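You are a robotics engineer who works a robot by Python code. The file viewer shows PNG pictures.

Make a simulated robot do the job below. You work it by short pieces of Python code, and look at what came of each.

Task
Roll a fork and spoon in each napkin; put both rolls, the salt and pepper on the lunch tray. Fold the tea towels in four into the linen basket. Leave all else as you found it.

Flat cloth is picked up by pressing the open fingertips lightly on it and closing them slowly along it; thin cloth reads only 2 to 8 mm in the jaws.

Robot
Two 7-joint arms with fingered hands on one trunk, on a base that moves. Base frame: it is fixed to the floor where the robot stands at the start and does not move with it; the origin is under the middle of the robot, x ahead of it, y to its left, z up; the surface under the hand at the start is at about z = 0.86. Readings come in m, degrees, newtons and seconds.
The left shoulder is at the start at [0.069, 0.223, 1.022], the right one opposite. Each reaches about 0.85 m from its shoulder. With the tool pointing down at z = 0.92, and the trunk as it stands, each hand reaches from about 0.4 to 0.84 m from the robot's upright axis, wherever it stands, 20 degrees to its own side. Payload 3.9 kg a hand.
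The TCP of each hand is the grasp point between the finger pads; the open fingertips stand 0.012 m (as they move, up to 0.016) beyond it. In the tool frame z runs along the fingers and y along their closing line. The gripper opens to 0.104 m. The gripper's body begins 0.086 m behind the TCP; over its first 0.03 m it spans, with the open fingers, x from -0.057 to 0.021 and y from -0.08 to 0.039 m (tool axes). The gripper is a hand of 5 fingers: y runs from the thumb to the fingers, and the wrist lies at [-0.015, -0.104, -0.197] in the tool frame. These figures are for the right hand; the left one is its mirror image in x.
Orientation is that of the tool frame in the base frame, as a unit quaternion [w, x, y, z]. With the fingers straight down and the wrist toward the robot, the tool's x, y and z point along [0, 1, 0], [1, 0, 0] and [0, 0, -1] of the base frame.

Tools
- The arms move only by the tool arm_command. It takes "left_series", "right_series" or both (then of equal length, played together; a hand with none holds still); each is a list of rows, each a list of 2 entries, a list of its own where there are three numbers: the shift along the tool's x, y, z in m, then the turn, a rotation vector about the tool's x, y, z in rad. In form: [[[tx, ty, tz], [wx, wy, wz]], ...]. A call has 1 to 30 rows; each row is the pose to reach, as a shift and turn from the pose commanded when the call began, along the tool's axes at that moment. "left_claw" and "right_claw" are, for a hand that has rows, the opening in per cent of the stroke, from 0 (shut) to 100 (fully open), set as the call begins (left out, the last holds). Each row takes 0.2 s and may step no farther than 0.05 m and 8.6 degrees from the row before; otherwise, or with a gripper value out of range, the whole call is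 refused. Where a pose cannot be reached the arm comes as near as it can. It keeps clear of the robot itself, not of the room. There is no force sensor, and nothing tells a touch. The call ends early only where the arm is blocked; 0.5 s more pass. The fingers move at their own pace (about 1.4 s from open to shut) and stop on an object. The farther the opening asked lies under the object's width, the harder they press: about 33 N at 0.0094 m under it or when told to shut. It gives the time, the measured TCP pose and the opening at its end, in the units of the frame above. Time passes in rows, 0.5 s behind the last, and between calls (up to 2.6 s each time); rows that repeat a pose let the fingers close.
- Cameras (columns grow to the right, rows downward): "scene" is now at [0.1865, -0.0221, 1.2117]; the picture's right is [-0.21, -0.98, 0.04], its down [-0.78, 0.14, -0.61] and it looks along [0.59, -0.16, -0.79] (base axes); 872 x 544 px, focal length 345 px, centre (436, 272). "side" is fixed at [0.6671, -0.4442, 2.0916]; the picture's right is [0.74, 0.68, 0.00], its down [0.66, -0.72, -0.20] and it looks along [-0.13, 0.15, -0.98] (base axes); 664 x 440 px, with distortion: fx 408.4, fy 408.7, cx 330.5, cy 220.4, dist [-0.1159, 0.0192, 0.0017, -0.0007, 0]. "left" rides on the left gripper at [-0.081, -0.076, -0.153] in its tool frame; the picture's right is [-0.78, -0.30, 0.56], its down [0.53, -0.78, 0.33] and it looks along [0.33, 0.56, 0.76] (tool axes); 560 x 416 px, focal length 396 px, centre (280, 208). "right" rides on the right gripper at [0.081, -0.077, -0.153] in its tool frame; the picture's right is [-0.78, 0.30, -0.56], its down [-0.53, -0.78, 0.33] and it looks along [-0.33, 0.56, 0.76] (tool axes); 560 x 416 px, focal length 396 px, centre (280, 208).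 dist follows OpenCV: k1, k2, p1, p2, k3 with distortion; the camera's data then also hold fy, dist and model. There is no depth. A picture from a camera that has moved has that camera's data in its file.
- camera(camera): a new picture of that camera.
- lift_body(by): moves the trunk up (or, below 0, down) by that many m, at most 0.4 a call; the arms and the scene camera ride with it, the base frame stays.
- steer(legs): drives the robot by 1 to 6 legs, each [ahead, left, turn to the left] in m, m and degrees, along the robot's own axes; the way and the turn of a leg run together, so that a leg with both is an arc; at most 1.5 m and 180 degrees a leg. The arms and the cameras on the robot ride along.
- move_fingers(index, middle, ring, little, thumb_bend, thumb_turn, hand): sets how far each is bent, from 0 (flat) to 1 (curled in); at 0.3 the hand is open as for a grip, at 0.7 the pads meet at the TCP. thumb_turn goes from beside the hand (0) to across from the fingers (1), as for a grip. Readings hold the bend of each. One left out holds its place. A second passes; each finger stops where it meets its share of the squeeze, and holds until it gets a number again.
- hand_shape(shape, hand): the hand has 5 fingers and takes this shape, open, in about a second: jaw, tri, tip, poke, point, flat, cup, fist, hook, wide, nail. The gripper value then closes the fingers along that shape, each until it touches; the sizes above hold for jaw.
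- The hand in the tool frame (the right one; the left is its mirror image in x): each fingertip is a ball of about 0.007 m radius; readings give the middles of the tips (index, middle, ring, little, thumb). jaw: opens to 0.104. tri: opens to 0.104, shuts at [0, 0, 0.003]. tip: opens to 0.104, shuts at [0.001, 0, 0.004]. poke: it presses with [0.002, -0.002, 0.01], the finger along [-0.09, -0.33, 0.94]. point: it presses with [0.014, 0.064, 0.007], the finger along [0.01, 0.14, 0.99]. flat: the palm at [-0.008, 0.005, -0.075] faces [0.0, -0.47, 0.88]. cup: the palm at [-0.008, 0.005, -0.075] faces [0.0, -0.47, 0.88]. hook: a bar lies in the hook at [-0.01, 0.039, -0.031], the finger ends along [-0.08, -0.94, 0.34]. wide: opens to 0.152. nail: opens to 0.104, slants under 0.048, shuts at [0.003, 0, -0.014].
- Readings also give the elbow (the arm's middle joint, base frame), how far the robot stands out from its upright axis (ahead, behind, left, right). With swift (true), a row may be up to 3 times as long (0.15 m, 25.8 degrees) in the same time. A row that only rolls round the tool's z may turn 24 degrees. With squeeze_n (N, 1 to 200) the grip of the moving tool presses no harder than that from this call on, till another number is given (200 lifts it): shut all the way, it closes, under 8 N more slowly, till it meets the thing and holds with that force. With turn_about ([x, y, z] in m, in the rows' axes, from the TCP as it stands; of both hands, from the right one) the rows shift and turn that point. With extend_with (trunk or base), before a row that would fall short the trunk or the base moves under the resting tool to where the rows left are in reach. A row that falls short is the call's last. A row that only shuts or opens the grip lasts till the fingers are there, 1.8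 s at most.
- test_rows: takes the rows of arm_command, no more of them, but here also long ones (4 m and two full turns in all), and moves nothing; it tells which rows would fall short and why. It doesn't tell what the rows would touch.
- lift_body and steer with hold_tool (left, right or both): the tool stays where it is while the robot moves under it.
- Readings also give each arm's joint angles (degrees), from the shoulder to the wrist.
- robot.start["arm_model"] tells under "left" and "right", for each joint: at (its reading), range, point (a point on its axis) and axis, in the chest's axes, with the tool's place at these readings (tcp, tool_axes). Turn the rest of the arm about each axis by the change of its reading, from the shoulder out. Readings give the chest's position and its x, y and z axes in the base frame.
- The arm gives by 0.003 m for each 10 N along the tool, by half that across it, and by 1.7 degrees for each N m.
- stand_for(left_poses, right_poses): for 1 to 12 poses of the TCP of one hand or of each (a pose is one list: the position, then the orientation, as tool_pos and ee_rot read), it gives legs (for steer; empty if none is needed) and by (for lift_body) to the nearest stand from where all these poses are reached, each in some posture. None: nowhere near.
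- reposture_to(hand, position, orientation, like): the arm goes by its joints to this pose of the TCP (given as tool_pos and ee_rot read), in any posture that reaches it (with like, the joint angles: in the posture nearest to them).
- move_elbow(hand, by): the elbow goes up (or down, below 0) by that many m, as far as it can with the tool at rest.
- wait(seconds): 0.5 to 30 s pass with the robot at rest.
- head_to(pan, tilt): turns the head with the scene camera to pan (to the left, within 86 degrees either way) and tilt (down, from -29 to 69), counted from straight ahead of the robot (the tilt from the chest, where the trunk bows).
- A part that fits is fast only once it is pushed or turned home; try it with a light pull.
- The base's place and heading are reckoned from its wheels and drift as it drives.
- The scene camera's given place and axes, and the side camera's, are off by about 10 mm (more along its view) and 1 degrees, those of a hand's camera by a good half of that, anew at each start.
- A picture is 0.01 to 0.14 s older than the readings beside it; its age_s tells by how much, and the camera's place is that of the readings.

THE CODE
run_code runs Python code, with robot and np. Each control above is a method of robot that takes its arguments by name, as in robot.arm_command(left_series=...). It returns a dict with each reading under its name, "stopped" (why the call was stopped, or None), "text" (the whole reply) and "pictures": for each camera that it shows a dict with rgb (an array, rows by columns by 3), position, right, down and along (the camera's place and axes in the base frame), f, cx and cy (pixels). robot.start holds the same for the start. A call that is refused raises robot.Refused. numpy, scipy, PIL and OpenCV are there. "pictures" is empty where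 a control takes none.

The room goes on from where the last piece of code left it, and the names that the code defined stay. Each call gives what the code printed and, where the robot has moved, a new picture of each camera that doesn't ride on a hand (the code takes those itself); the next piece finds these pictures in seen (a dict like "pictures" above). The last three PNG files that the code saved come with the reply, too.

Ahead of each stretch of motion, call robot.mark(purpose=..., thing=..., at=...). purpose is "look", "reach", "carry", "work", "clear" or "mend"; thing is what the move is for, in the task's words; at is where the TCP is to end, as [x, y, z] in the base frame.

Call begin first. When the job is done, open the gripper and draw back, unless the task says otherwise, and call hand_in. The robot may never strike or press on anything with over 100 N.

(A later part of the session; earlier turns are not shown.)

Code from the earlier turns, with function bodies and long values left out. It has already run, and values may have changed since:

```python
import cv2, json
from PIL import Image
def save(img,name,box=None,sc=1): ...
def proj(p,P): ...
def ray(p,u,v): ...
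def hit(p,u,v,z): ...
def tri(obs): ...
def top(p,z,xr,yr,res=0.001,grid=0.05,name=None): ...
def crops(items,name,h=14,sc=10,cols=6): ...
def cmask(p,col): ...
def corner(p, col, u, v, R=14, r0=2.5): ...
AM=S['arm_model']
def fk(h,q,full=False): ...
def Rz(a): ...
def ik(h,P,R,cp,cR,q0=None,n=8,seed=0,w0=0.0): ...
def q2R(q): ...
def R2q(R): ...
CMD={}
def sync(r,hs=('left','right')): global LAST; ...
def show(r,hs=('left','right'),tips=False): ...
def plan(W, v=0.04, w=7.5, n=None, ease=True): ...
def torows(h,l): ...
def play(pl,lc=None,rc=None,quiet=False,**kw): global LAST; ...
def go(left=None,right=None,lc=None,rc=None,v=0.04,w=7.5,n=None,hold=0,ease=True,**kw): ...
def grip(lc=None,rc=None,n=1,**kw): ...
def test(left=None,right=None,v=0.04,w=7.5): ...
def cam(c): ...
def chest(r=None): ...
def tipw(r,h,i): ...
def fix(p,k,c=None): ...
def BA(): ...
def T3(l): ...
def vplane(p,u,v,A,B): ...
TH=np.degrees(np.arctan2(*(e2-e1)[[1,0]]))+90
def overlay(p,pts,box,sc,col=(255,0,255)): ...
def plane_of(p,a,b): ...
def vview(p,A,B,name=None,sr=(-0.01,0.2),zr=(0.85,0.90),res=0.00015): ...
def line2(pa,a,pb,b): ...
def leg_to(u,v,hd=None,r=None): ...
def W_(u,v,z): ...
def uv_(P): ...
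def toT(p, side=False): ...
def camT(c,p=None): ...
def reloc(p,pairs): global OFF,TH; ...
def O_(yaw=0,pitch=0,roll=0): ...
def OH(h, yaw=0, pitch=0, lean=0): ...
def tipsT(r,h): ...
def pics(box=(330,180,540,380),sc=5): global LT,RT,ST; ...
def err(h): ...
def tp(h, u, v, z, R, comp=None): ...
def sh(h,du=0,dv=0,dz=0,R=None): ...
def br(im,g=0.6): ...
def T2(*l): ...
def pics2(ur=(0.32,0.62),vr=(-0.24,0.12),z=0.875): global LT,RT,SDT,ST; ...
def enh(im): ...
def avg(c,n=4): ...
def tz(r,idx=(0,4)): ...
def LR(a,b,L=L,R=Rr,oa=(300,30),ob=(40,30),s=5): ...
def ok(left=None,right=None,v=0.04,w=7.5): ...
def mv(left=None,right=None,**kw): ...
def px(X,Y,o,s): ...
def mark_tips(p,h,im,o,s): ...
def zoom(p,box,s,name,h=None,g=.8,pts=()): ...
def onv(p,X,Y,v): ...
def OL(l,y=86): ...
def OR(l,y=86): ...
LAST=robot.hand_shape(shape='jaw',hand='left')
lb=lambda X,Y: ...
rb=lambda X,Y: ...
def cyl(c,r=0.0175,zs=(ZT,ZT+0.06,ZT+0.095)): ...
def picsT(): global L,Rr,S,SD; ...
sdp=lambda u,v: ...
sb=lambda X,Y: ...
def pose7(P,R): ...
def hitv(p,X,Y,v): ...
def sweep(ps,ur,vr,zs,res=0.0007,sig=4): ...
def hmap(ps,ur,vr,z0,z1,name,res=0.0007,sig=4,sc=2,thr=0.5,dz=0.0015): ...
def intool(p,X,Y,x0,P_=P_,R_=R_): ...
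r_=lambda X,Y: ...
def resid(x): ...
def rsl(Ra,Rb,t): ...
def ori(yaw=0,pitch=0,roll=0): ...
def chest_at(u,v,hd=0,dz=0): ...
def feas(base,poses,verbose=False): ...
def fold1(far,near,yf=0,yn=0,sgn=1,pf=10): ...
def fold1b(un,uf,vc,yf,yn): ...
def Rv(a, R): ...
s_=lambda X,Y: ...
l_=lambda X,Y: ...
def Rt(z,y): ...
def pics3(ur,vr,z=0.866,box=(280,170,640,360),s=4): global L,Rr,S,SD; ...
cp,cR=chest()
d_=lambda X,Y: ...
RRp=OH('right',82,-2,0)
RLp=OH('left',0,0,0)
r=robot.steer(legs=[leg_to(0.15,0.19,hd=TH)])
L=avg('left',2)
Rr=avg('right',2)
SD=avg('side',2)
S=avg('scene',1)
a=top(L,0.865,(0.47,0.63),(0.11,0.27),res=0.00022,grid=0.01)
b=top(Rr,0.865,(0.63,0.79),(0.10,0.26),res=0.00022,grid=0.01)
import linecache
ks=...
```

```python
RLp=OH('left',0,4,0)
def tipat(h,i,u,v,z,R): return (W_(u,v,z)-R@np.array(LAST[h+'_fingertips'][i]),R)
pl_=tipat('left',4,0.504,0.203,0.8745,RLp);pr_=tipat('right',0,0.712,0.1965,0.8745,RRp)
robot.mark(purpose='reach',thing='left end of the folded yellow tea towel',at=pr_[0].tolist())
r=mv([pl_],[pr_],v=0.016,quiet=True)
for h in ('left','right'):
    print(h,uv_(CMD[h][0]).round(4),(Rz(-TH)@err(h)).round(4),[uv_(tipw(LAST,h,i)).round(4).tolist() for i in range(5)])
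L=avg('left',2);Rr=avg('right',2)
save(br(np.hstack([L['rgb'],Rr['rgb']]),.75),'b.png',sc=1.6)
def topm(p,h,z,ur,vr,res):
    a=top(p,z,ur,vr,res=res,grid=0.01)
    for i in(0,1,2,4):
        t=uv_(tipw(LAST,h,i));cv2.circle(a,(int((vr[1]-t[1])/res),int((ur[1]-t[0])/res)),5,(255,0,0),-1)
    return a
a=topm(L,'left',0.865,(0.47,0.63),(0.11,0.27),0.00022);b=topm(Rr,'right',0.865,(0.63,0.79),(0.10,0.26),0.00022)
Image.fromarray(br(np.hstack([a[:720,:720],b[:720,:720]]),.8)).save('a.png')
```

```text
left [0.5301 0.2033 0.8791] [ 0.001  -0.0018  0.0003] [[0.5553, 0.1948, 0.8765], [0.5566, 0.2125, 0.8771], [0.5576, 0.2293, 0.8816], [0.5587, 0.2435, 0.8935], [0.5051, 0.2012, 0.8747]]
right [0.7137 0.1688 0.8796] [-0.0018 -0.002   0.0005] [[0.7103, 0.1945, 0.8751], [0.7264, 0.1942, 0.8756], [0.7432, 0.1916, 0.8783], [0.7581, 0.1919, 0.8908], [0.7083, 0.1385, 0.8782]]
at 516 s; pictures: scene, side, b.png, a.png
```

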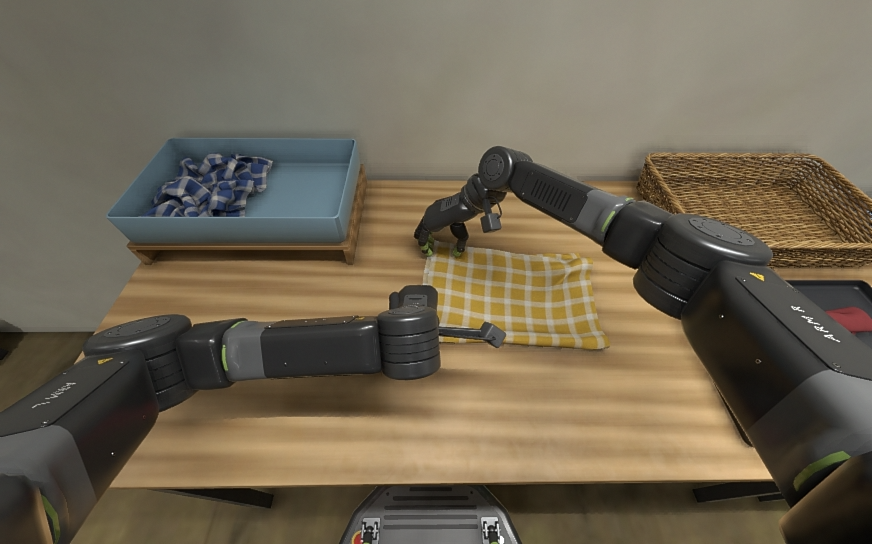

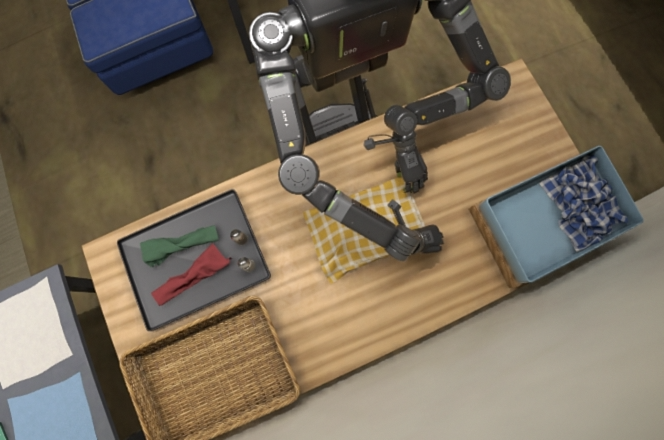

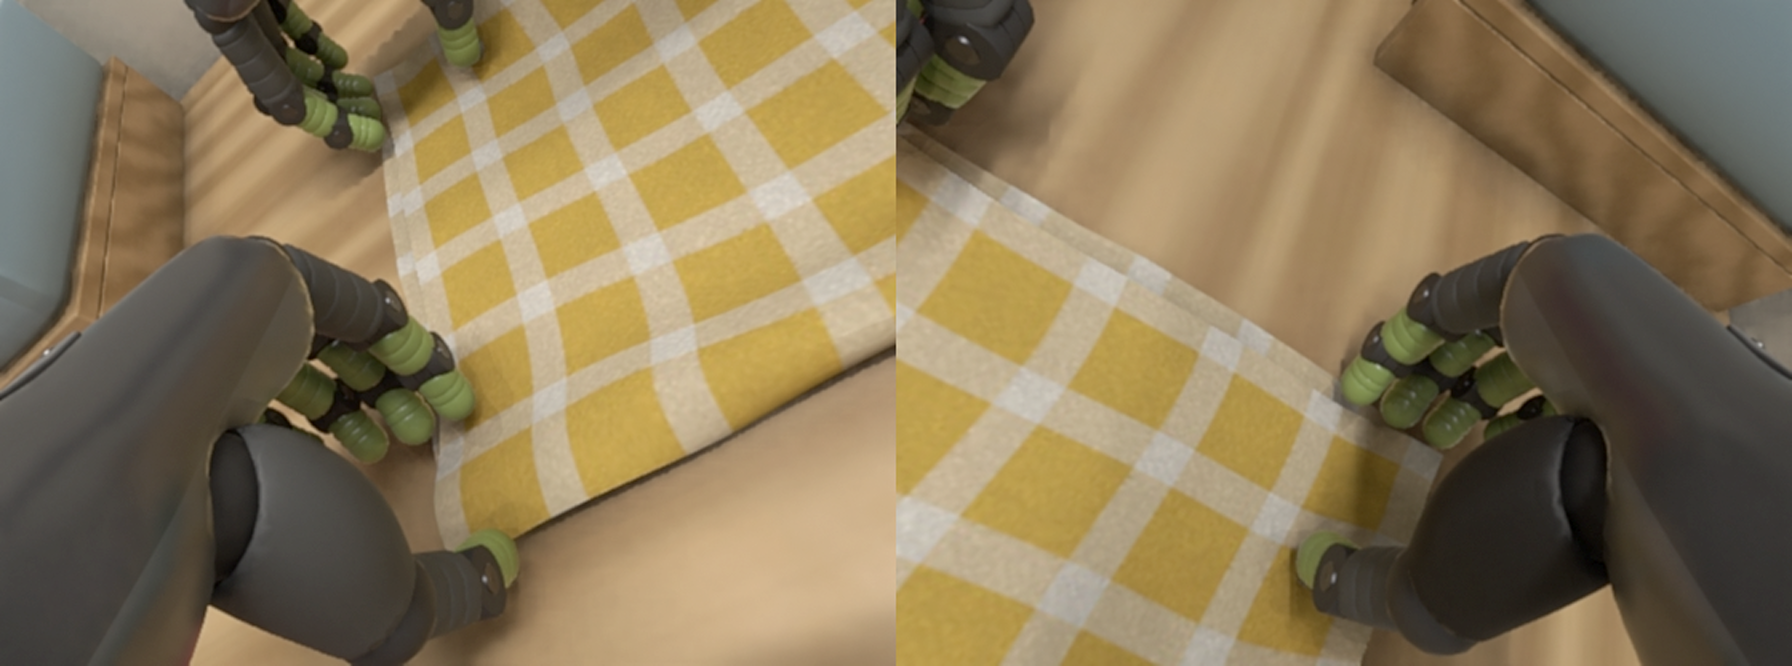

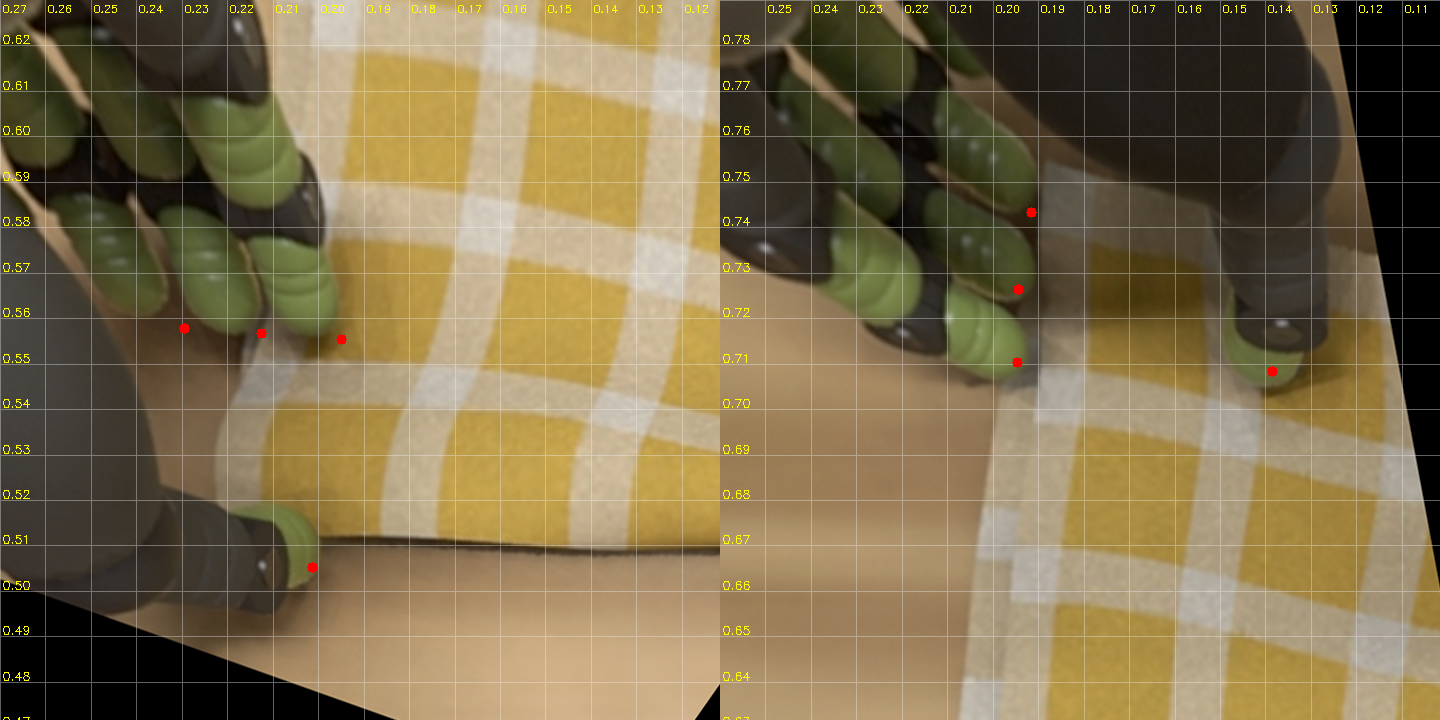

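```python
r=mv([sh('left',-0.004,0.001,-0.0085)],[sh('right',0,0.0015,-0.0088)],v=0.005,quiet=True)
for h in ('left','right'):
    print(h,(Rz(-TH)@err(h)).round(4),[uv_(tipw(LAST,h,i)).round(4).tolist() for i in (0,1,4)])
prof=((.005,0),(.011,0),(.017,0),(.020,.001),(.020,.003))
r=play({'left':[sh('left',-a_*0.3,0,b_) for a_,b_ in prof],'right':[sh('right',0,-a_,b_) for a_,b_ in prof]},0,0,squeeze_n=20)
for h in ('left','right'):
    print(h,(Rz(-TH)@err(h)).round(4),[uv_(tipw(LAST,h,i)).round(4).tolist() for i in (0,1,4)])
L=avg('left',2);Rr=avg('right',2)
save(br(np.hstack([L['rgb'],Rr['rgb']]),.75),'b.png',sc=1.6)
```

```text
left [ 0.0017 -0.0026  0.0029] [[0.552, 0.1949, 0.8707], [0.5533, 0.2126, 0.8712], [0.5033, 0.202, 0.8693]]
right [-0.0024 -0.0007  0.0026] [[0.7095, 0.1978, 0.8684], [0.7258, 0.197, 0.869], [0.7077, 0.1413, 0.8714]]
t 518.2 stopped None
  left pos [0.5587, -0.0164, 0.8744] err mm [ 1.5 -2.6  0.8] rot err 0.2 w 0.0001 bend [0.7, 0.71, 0.71, 0.71, 0.7, 1.0] q [48.4, 22.4, -85.3, 117.8, 8.7, -96.0, 86.5] elb [0.566, 0.3262, 1.043]
  right pos [0.7112, -0.1406, 0.8751] err mm [-2.4 -0.8  1.3] rot err 0.2 w 0.0076 bend [0.68, 0.66, 0.71, 0.68, 0.66, 1.0] q [68.9, 16.5, -80.3, 52.4, 101.1, -58.1, -57.3] elb [0.3788, -0.2757, 1.1319]
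left [ 0.0025 -0.0018  0.0008] [[0.5267, 0.1964, 0.8715], [0.5266, 0.2126, 0.8705], [0.5146, 0.2027, 0.8702]]
right [-0.0019 -0.0016  0.0013] [[0.707, 0.1566, 0.8705], [0.725, 0.1594, 0.8705], [0.7104, 0.134, 0.8726]]
at 519 s; pictures: scene, side, b.png
```

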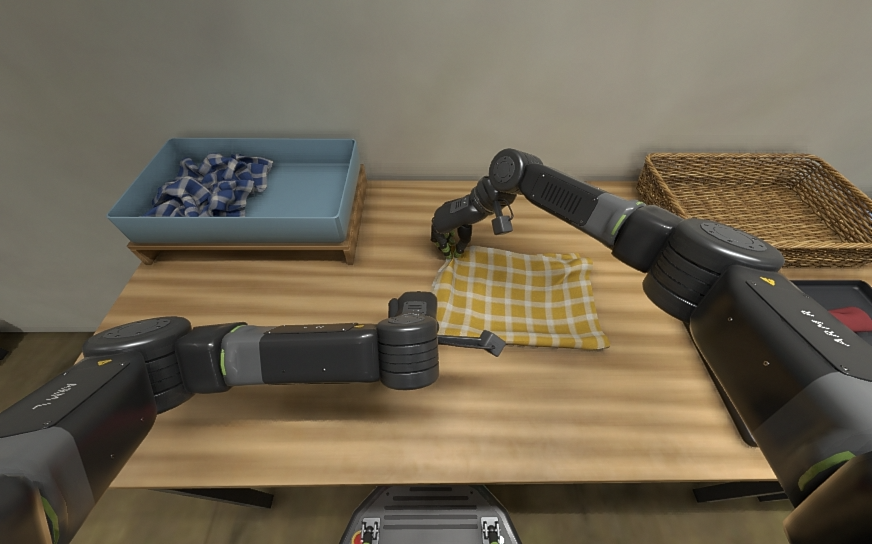

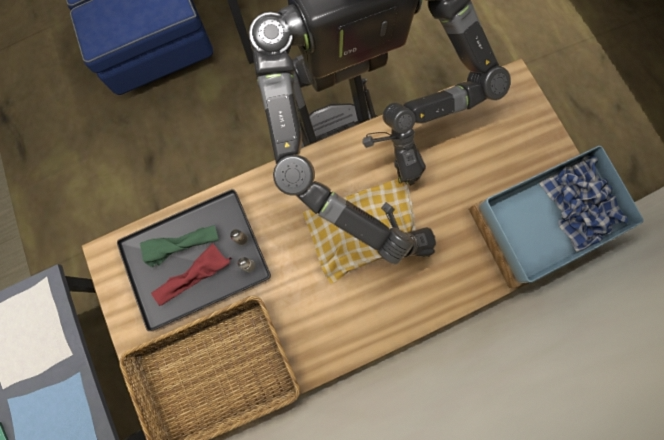

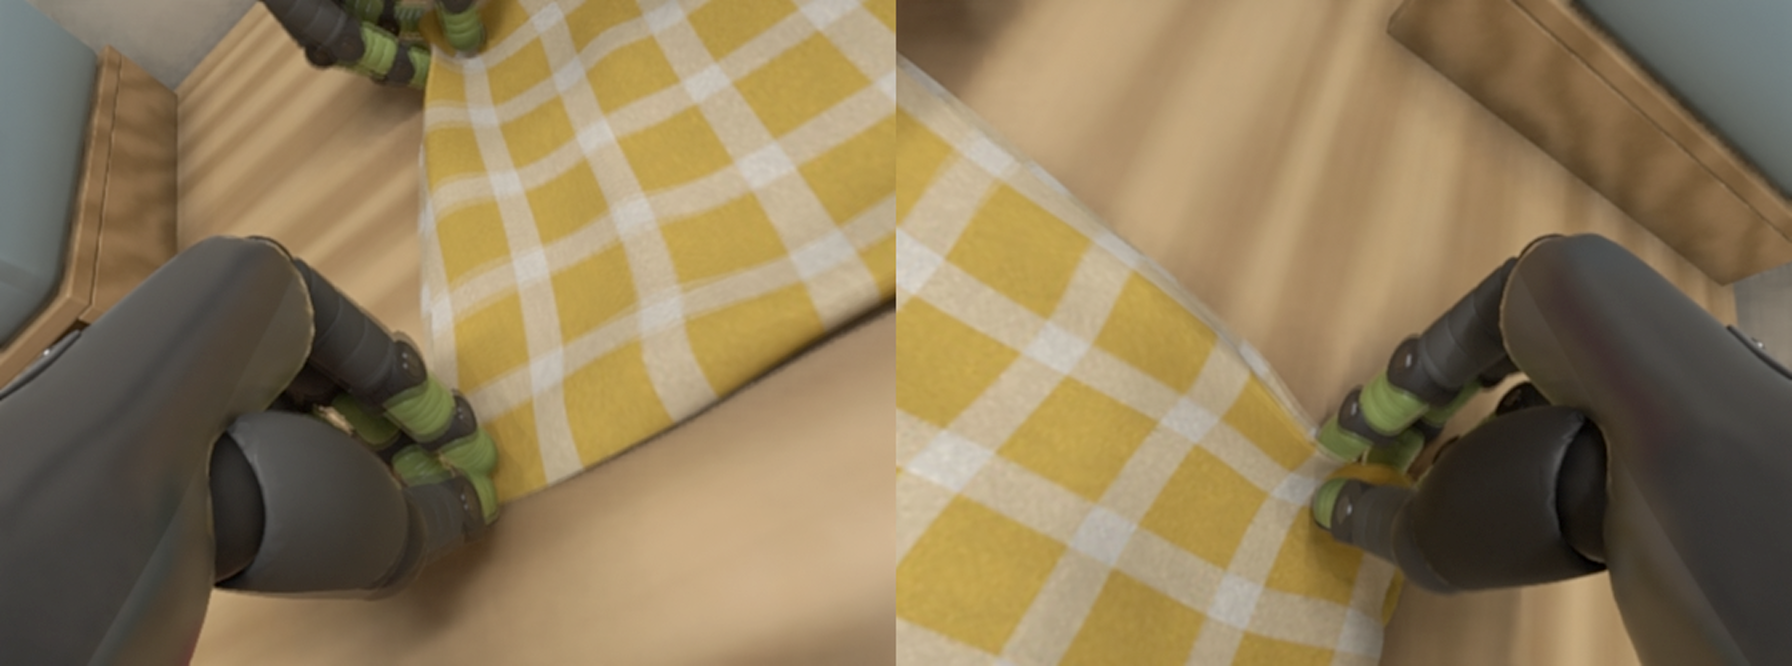

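```python
L=avg('left',3);Rr=avg('right',3);S=avg('scene',3)
a=zoom(L,(200,200,400,380),4,None,g=.7);b=zoom(Rr,(180,210,380,390),4,None,g=.7)
Image.fromarray(np.hstack([a,b])).save('b.png')
a=zoom(L,(200,0,400,130),5,'a.png',g=.7)
zoom(S,(400,200,520,360),6,'c.png',g=.7);
```

```text
at 522 s; pictures: b.png, a.png, c.png
```

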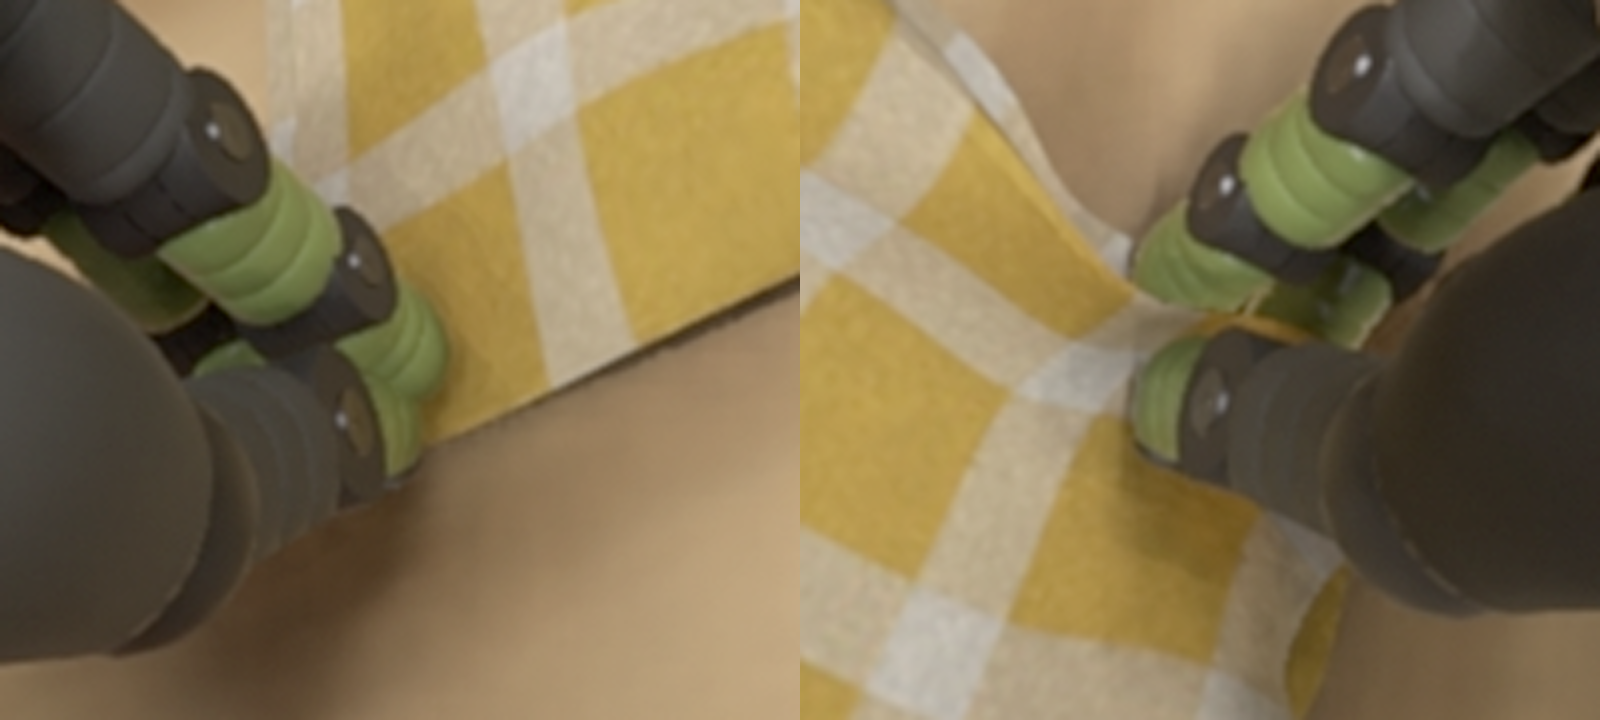

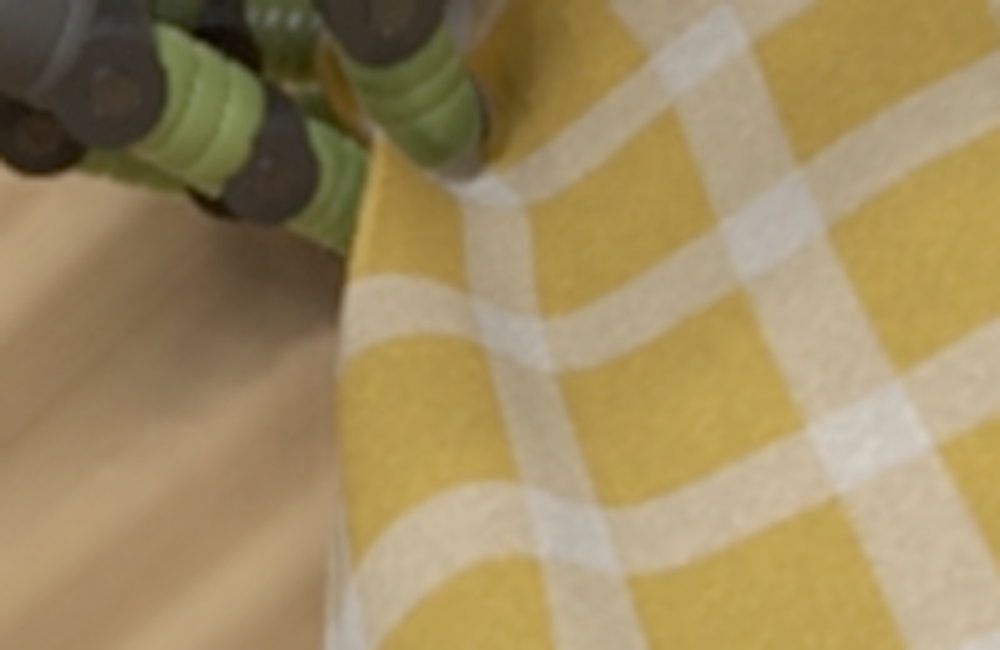

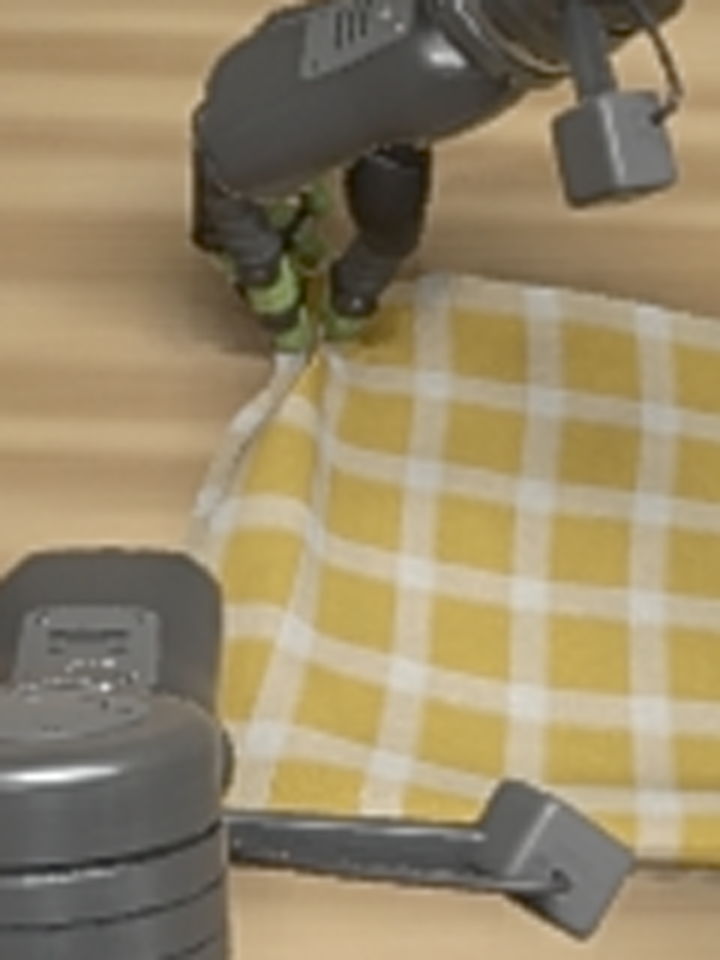

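```python
robot.mark(purpose='mend',thing='crease corner of the yellow tea towel',at=W_(0.526,0.196,0.868).tolist())
r=play({'left':[sh('left',*d_) for d_ in((0.002,-0.002,0.004),(0.005,-0.005,0.005),(0.006,-0.007,0.004),(0.006,-0.007,-0.001),(0.006,-0.007,-0.0065))]},36,None,quiet=True)
h='left';print(h,uv_(CMD[h][0]).round(4),(Rz(-TH)@err(h)).round(4),[uv_(tipw(LAST,h,i)).round(4).tolist() for i in (0,1,4)],LAST['left_width'],LAST['right_width'])
L=avg('left',2);zoom(L,(170,170,420,400),4,'b.png',g=.7);
```

```text
left [0.5261 0.1973 0.8671] [-0.0015 -0.0034  0.0067] [[0.5512, 0.1874, 0.8704], [0.5506, 0.2046, 0.8717], [0.4984, 0.1936, 0.8685]] 0.0383 0.0
at 523 s; pictures: scene, side, b.png
```

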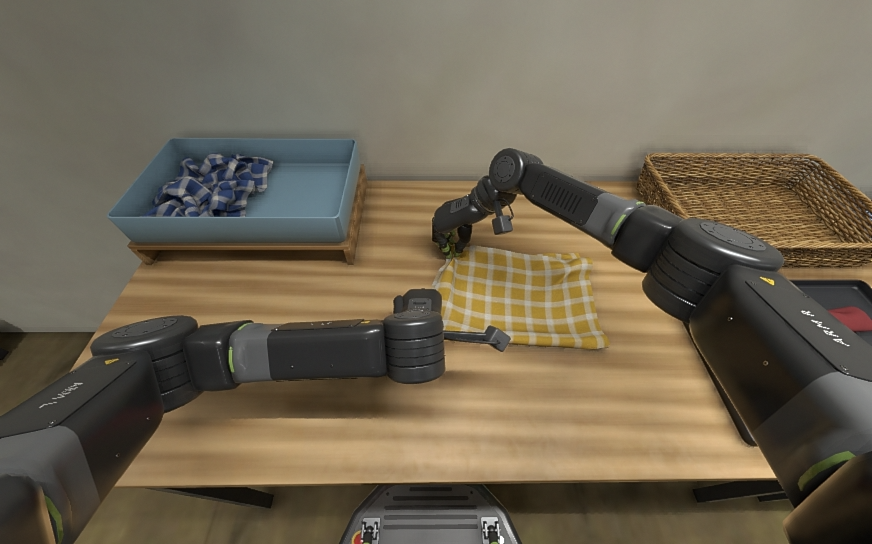

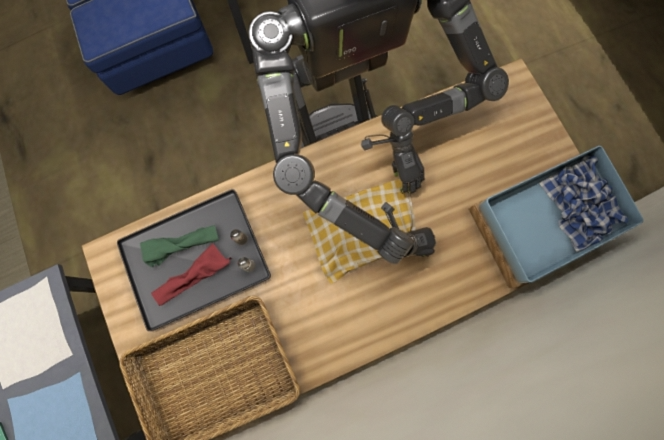

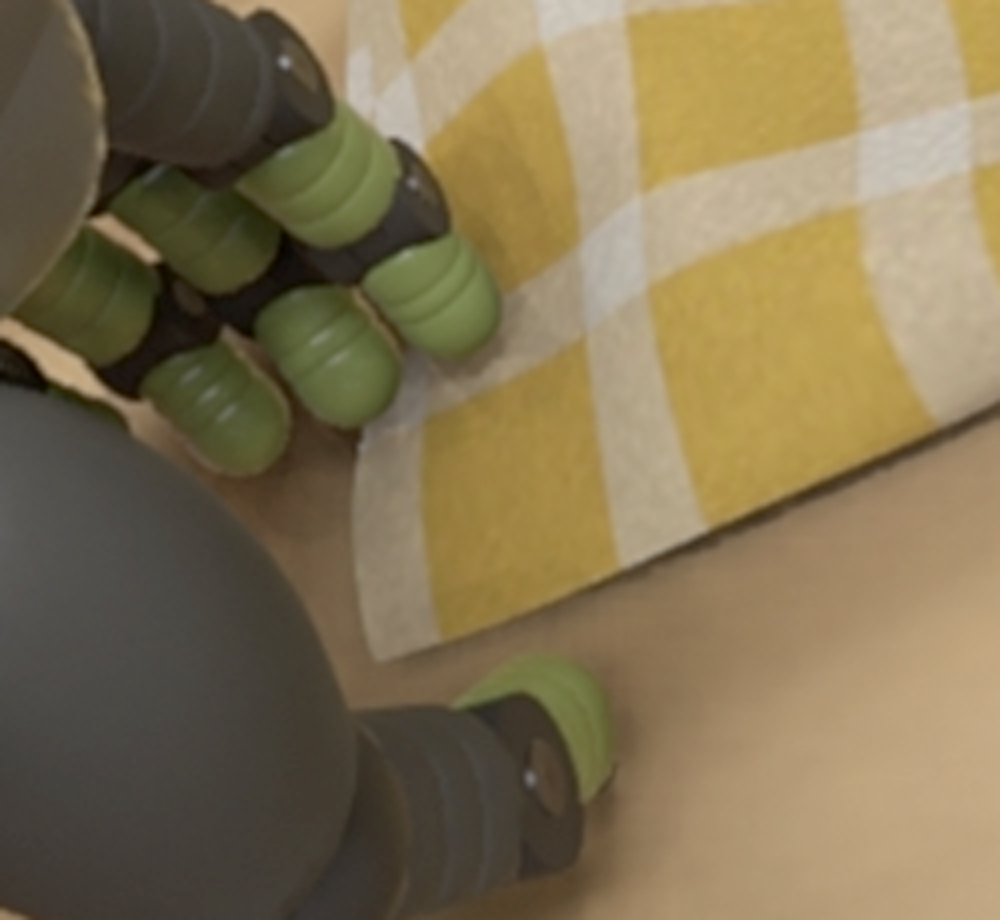

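```python
print(LAST['right_bend'],LAST['right_fingertips'],LAST['right_width'])
Rr=avg('right',3);S=avg('scene',3);L=avg('left',2)
zoom(Rr,(180,210,380,390),5,'b.png',g=.7)
a=zoom(L,(200,0,400,130),5,'a.png',g=.7)
zoom(S,(400,200,520,360),6,'c.png',g=.7);
```

```text
[0.68, 0.7, 0.71, 0.72, 0.7, 1.0] [[0.0061, 0.0052, 0.0053], [-0.0107, 0.004, 0.0038], [-0.0283, -0.0004, 0.0006], [-0.0429, 0.001, -0.0121], [0.0, -0.0085, 0.0046]] 0.0
at 523 s; pictures: b.png, a.png, c.png
```

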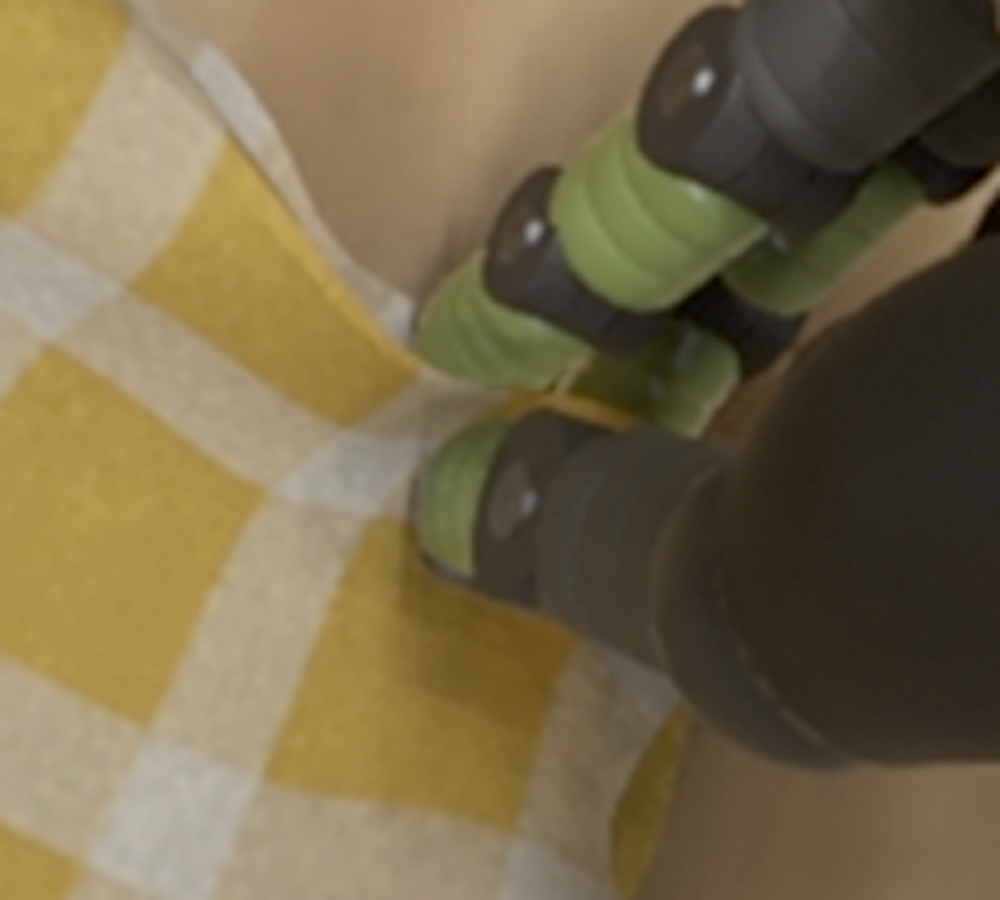

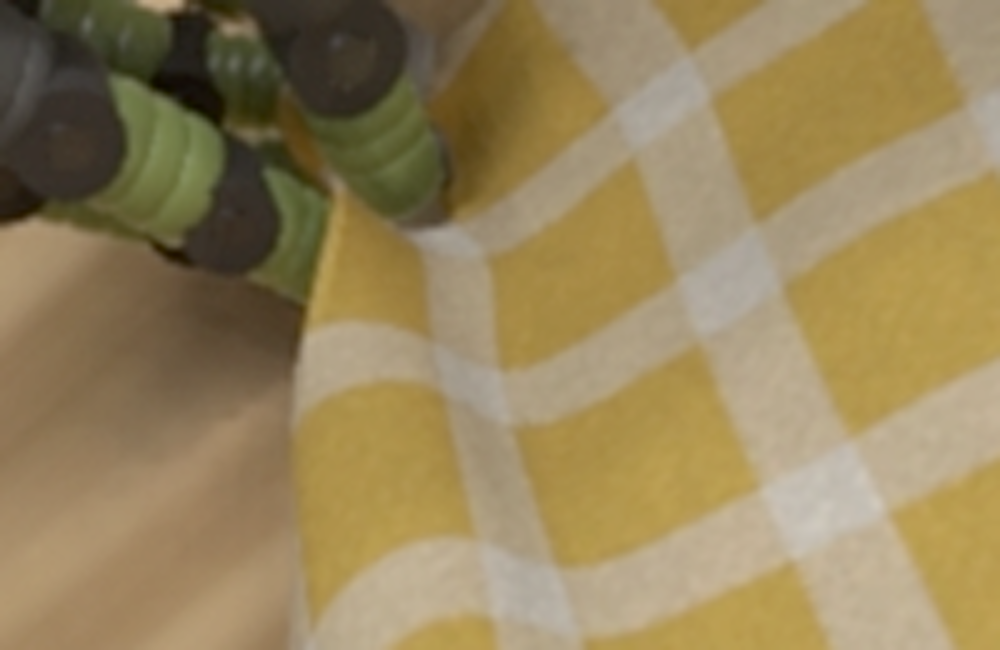

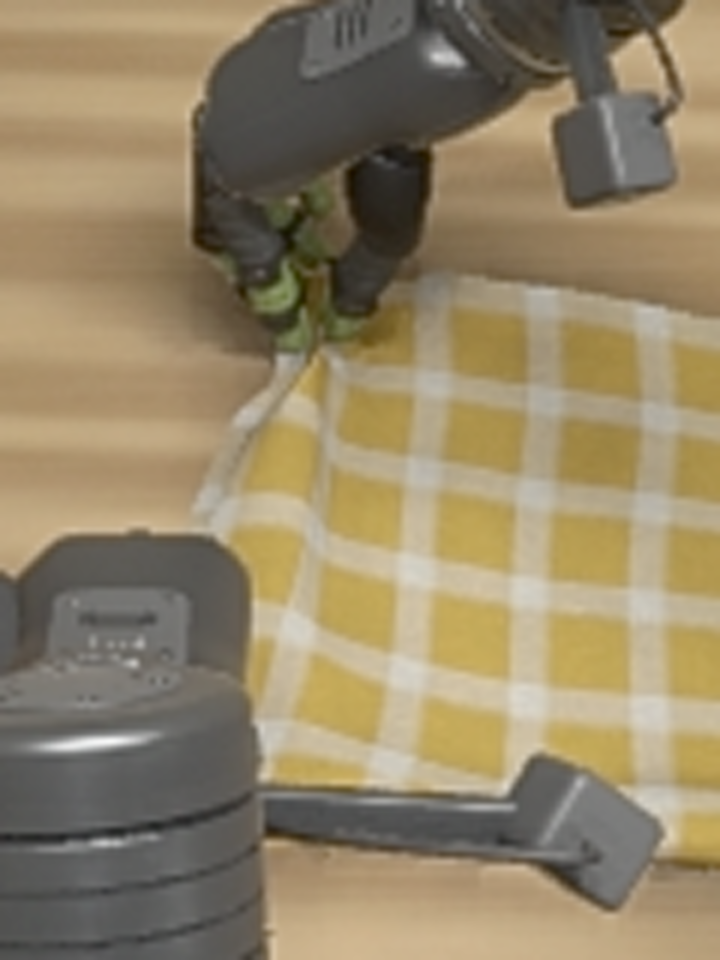

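```python
r=play({'left':[sh('left',a_,0,b_) for a_,b_ in ((.003,0.002),(.007,0.002),(.011,0.0025),(.012,.003),(.012,.0045),(.012,.006))]},0,None,squeeze_n=20)
h='left';print(h,uv_(CMD[h][0]).round(4),(Rz(-TH)@err(h)).round(4),[uv_(tipw(LAST,h,i)).round(4).tolist() for i in (0,1,4)],LAST['left_width'],LAST['right_width'])
L=avg('left',2);zoom(L,(170,170,420,400),4,'b.png',g=.7);
```

```text
t 525.0 stopped None
  left pos [0.572, -0.0303, 0.8766] err mm [ 1.1 -3.   3.5] rot err 0.4 w 0.0001 bend [0.68, 0.71, 0.71, 0.71, 0.69, 1.0] q [49.0, 21.1, -83.9, 114.3, 9.7, -94.1, 84.9] elb [0.5638, 0.3173, 1.0444]
left [0.5381 0.1973 0.8731] [ 0.0022 -0.0023  0.0035] [[0.5467, 0.1894, 0.8719], [0.5442, 0.2056, 0.8715], [0.5252, 0.1968, 0.8717]] 0.0001 0.0
at 525 s; pictures: scene, side, b.png
```

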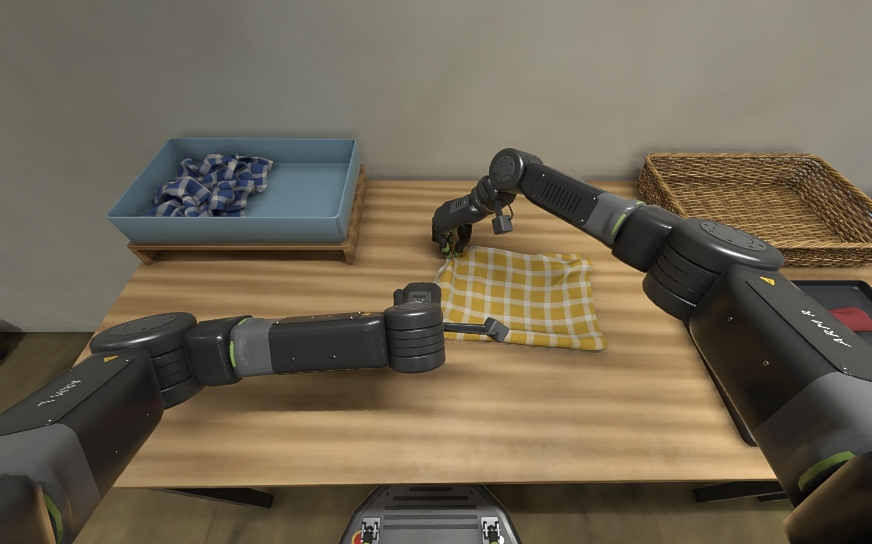

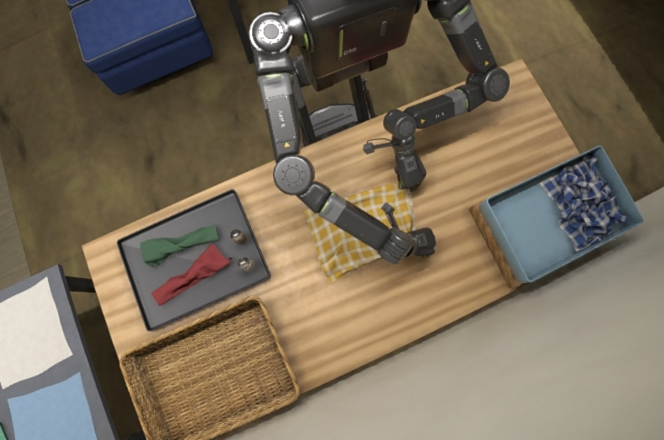

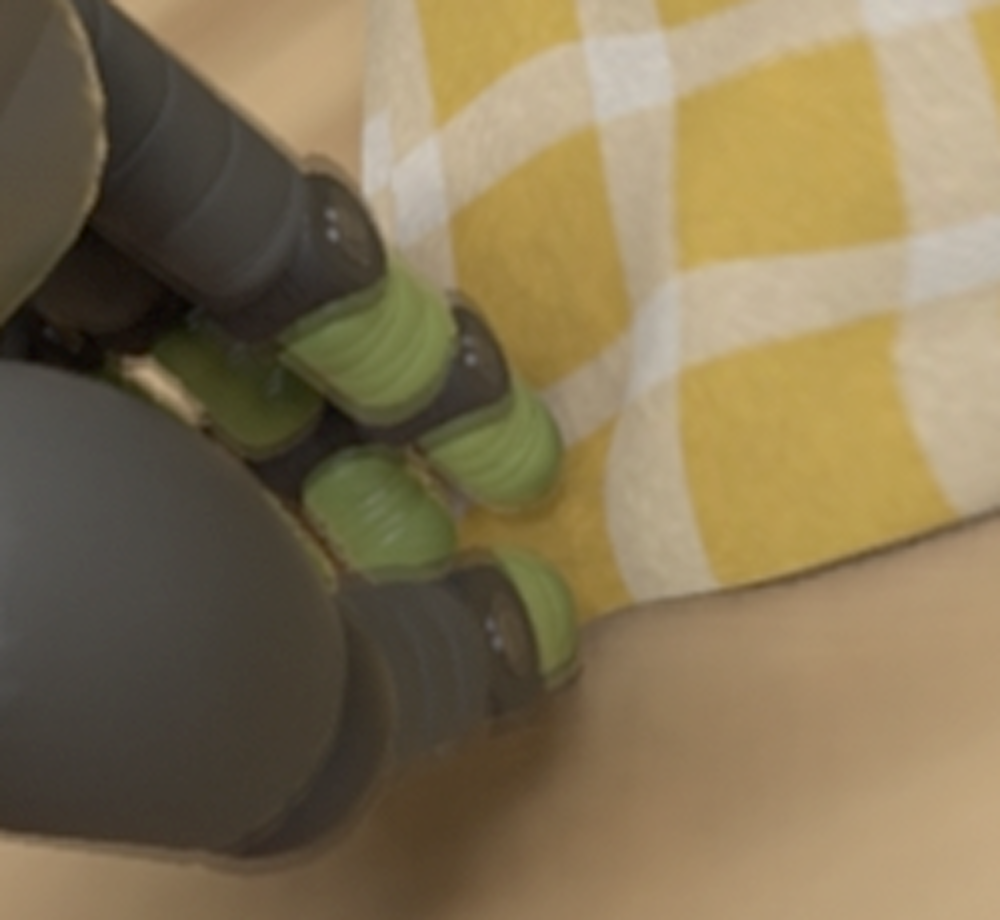

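```python
L=avg('left',2);zoom(L,(170,170,420,400),4,'b.png',g=.7);
Rr=avg('right',2);zoom(Rr,(0,0,280,260),4,'a.png',g=.7);
r=robot.camera(camera='side');print(r['left_bend'],r['left_fingertips'],r['left_width'])
```

```text
Traceback (most recent call last):
  File "code207", line 3, in <module>
    r=robot.camera(camera='side');print(r['left_bend'],r['left_fingertips'],r['left_width'])
                                        ~^^^^^^^^^^^^^
KeyError: 'left_bend'
at 529 s; pictures: b.png, a.png
```

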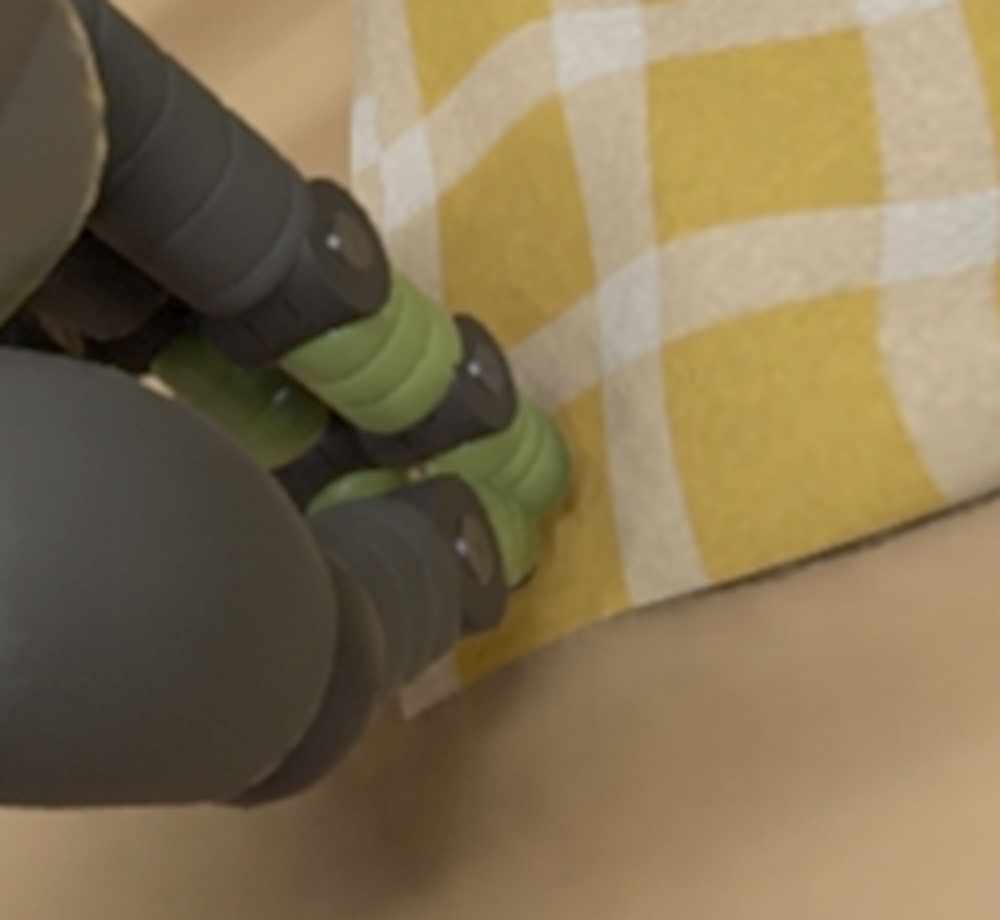

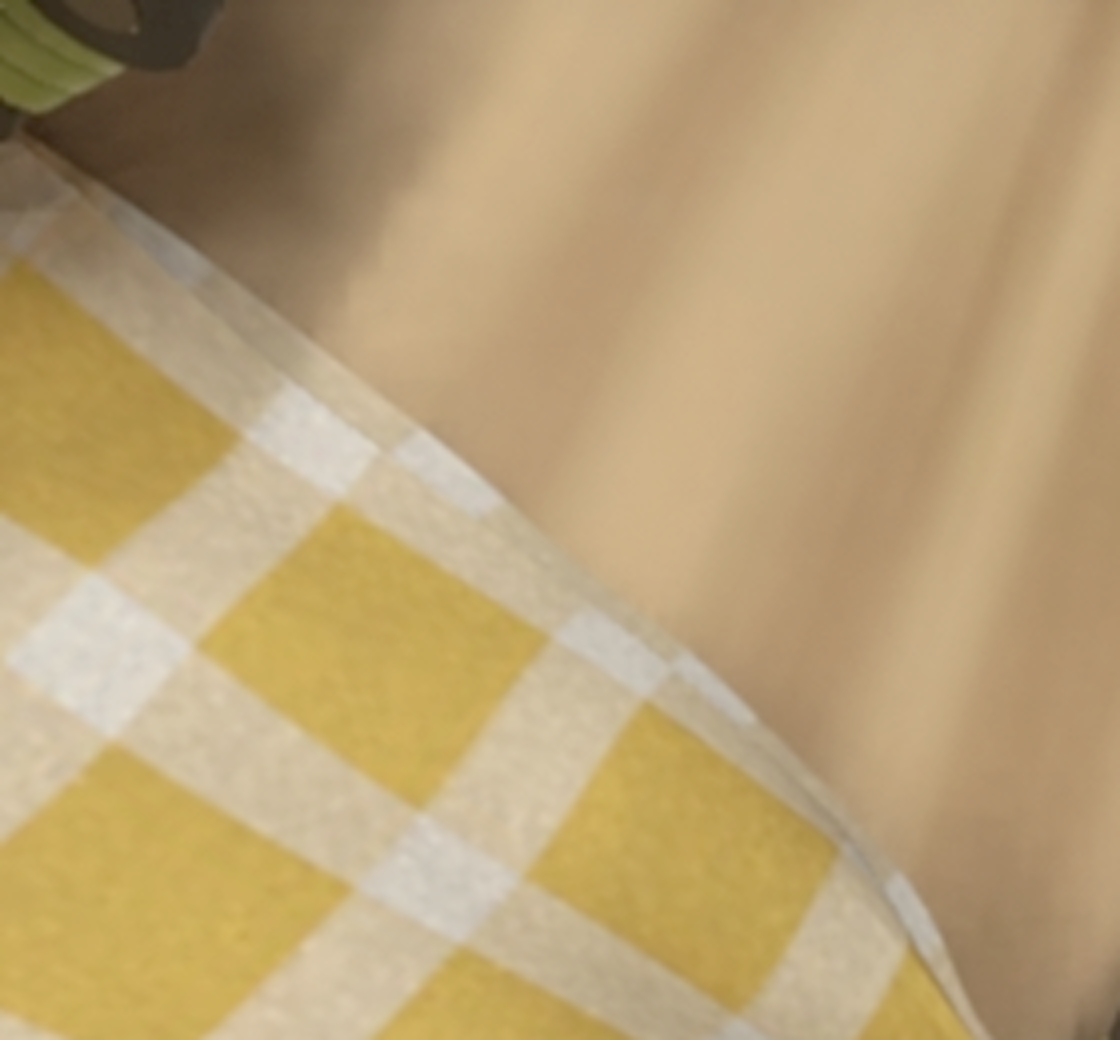

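```python
cp,cR=chest()
print({k:[j['range'] for j in AM[k]['joints']] if 'joints' in AM[k] else list(AM[k].keys()) for k in ['left']})
for o in[(-45,0,0),(-60,-2,0),(-70,-2,0),(-82,-2,0),(-70,-2,-8),(-82,-2,-8),(-60,-2,-8)]:
    a=ik('left',W_(0.535,0.17,0.873),OH('left',*o),cp,cR,q0=LAST['left_joint angles'],n=1);print(o,round(a[0],2),round(a[1]),a[2].round(),uv_(a[3]).round(2))
    print('   ',ok([sh('left',0,0,0.02),(W_(0.53,0.18,0.895),OH('left',*o)),(W_(0.53,0.18,0.873),OH('left',*o))],None))
print(uv_(LAST['right_elbow']),uv_(LAST['left_elbow']))
```

```text
{'left': ['at', 'range', 'point', 'axis', 'slides', 'tcp', 'tool_axes']}
(-45, 0, 0) 0.0 5 [  68.    2. -100.   94.   43. -110.  138.] [0.46 0.41 1.12]
    True
(-60, -2, 0) 0.0 10 [  77.   -2. -108.   88.   62. -105.  155.] [0.48 0.38 1.17]
    True
(-70, -2, 0) 0.0 8 [  76.   -4. -106.   84.   66. -107.  161.] [0.48 0.37 1.16]
    True
(-82, -2, 0) 3.69 0 [  15.  -23.  -35.   87.  -47. -115.  101.] [0.25 0.28 0.96]
    True
(-70, -2, -8) 0.0 0 [  14.  -22.  -39.   90.  -48. -115.   96.] [0.25 0.28 0.96]
    True
(-82, -2, -8) 1.91 0 [  14.  -23.  -38.   88.  -49. -115.  106.] [0.24 0.28 0.96]
left hand would fall short: row 13, 14 (row 13: joint 6, 7 at its end (1 is at the shoulder); short by 0.001 m and 5.0 degrees; another posture of the arm reaches the last pose; with extend_with the robot looks for a place from which the rows are in reach)
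left fingertips at the last pose, as now bent (base frame): [[0.564, -0.043, 0.87], [0.547, -0.038, 0.869], [0.534, -0.028, 0.869], [0.521, -0.017, 0.879], [0.555, -0.044, 0.871]]
    False
(-60, -2, -8) 0.0 1 [  15.  -17.  -43.   94.  -42. -114.   90.] [0.25 0.3  0.95]
    True
[ 0.45973822 -0.10679335  1.1319    ] [0.39548058 0.51106177 1.0444    ]
at 532 s; pictures: scene, side
```

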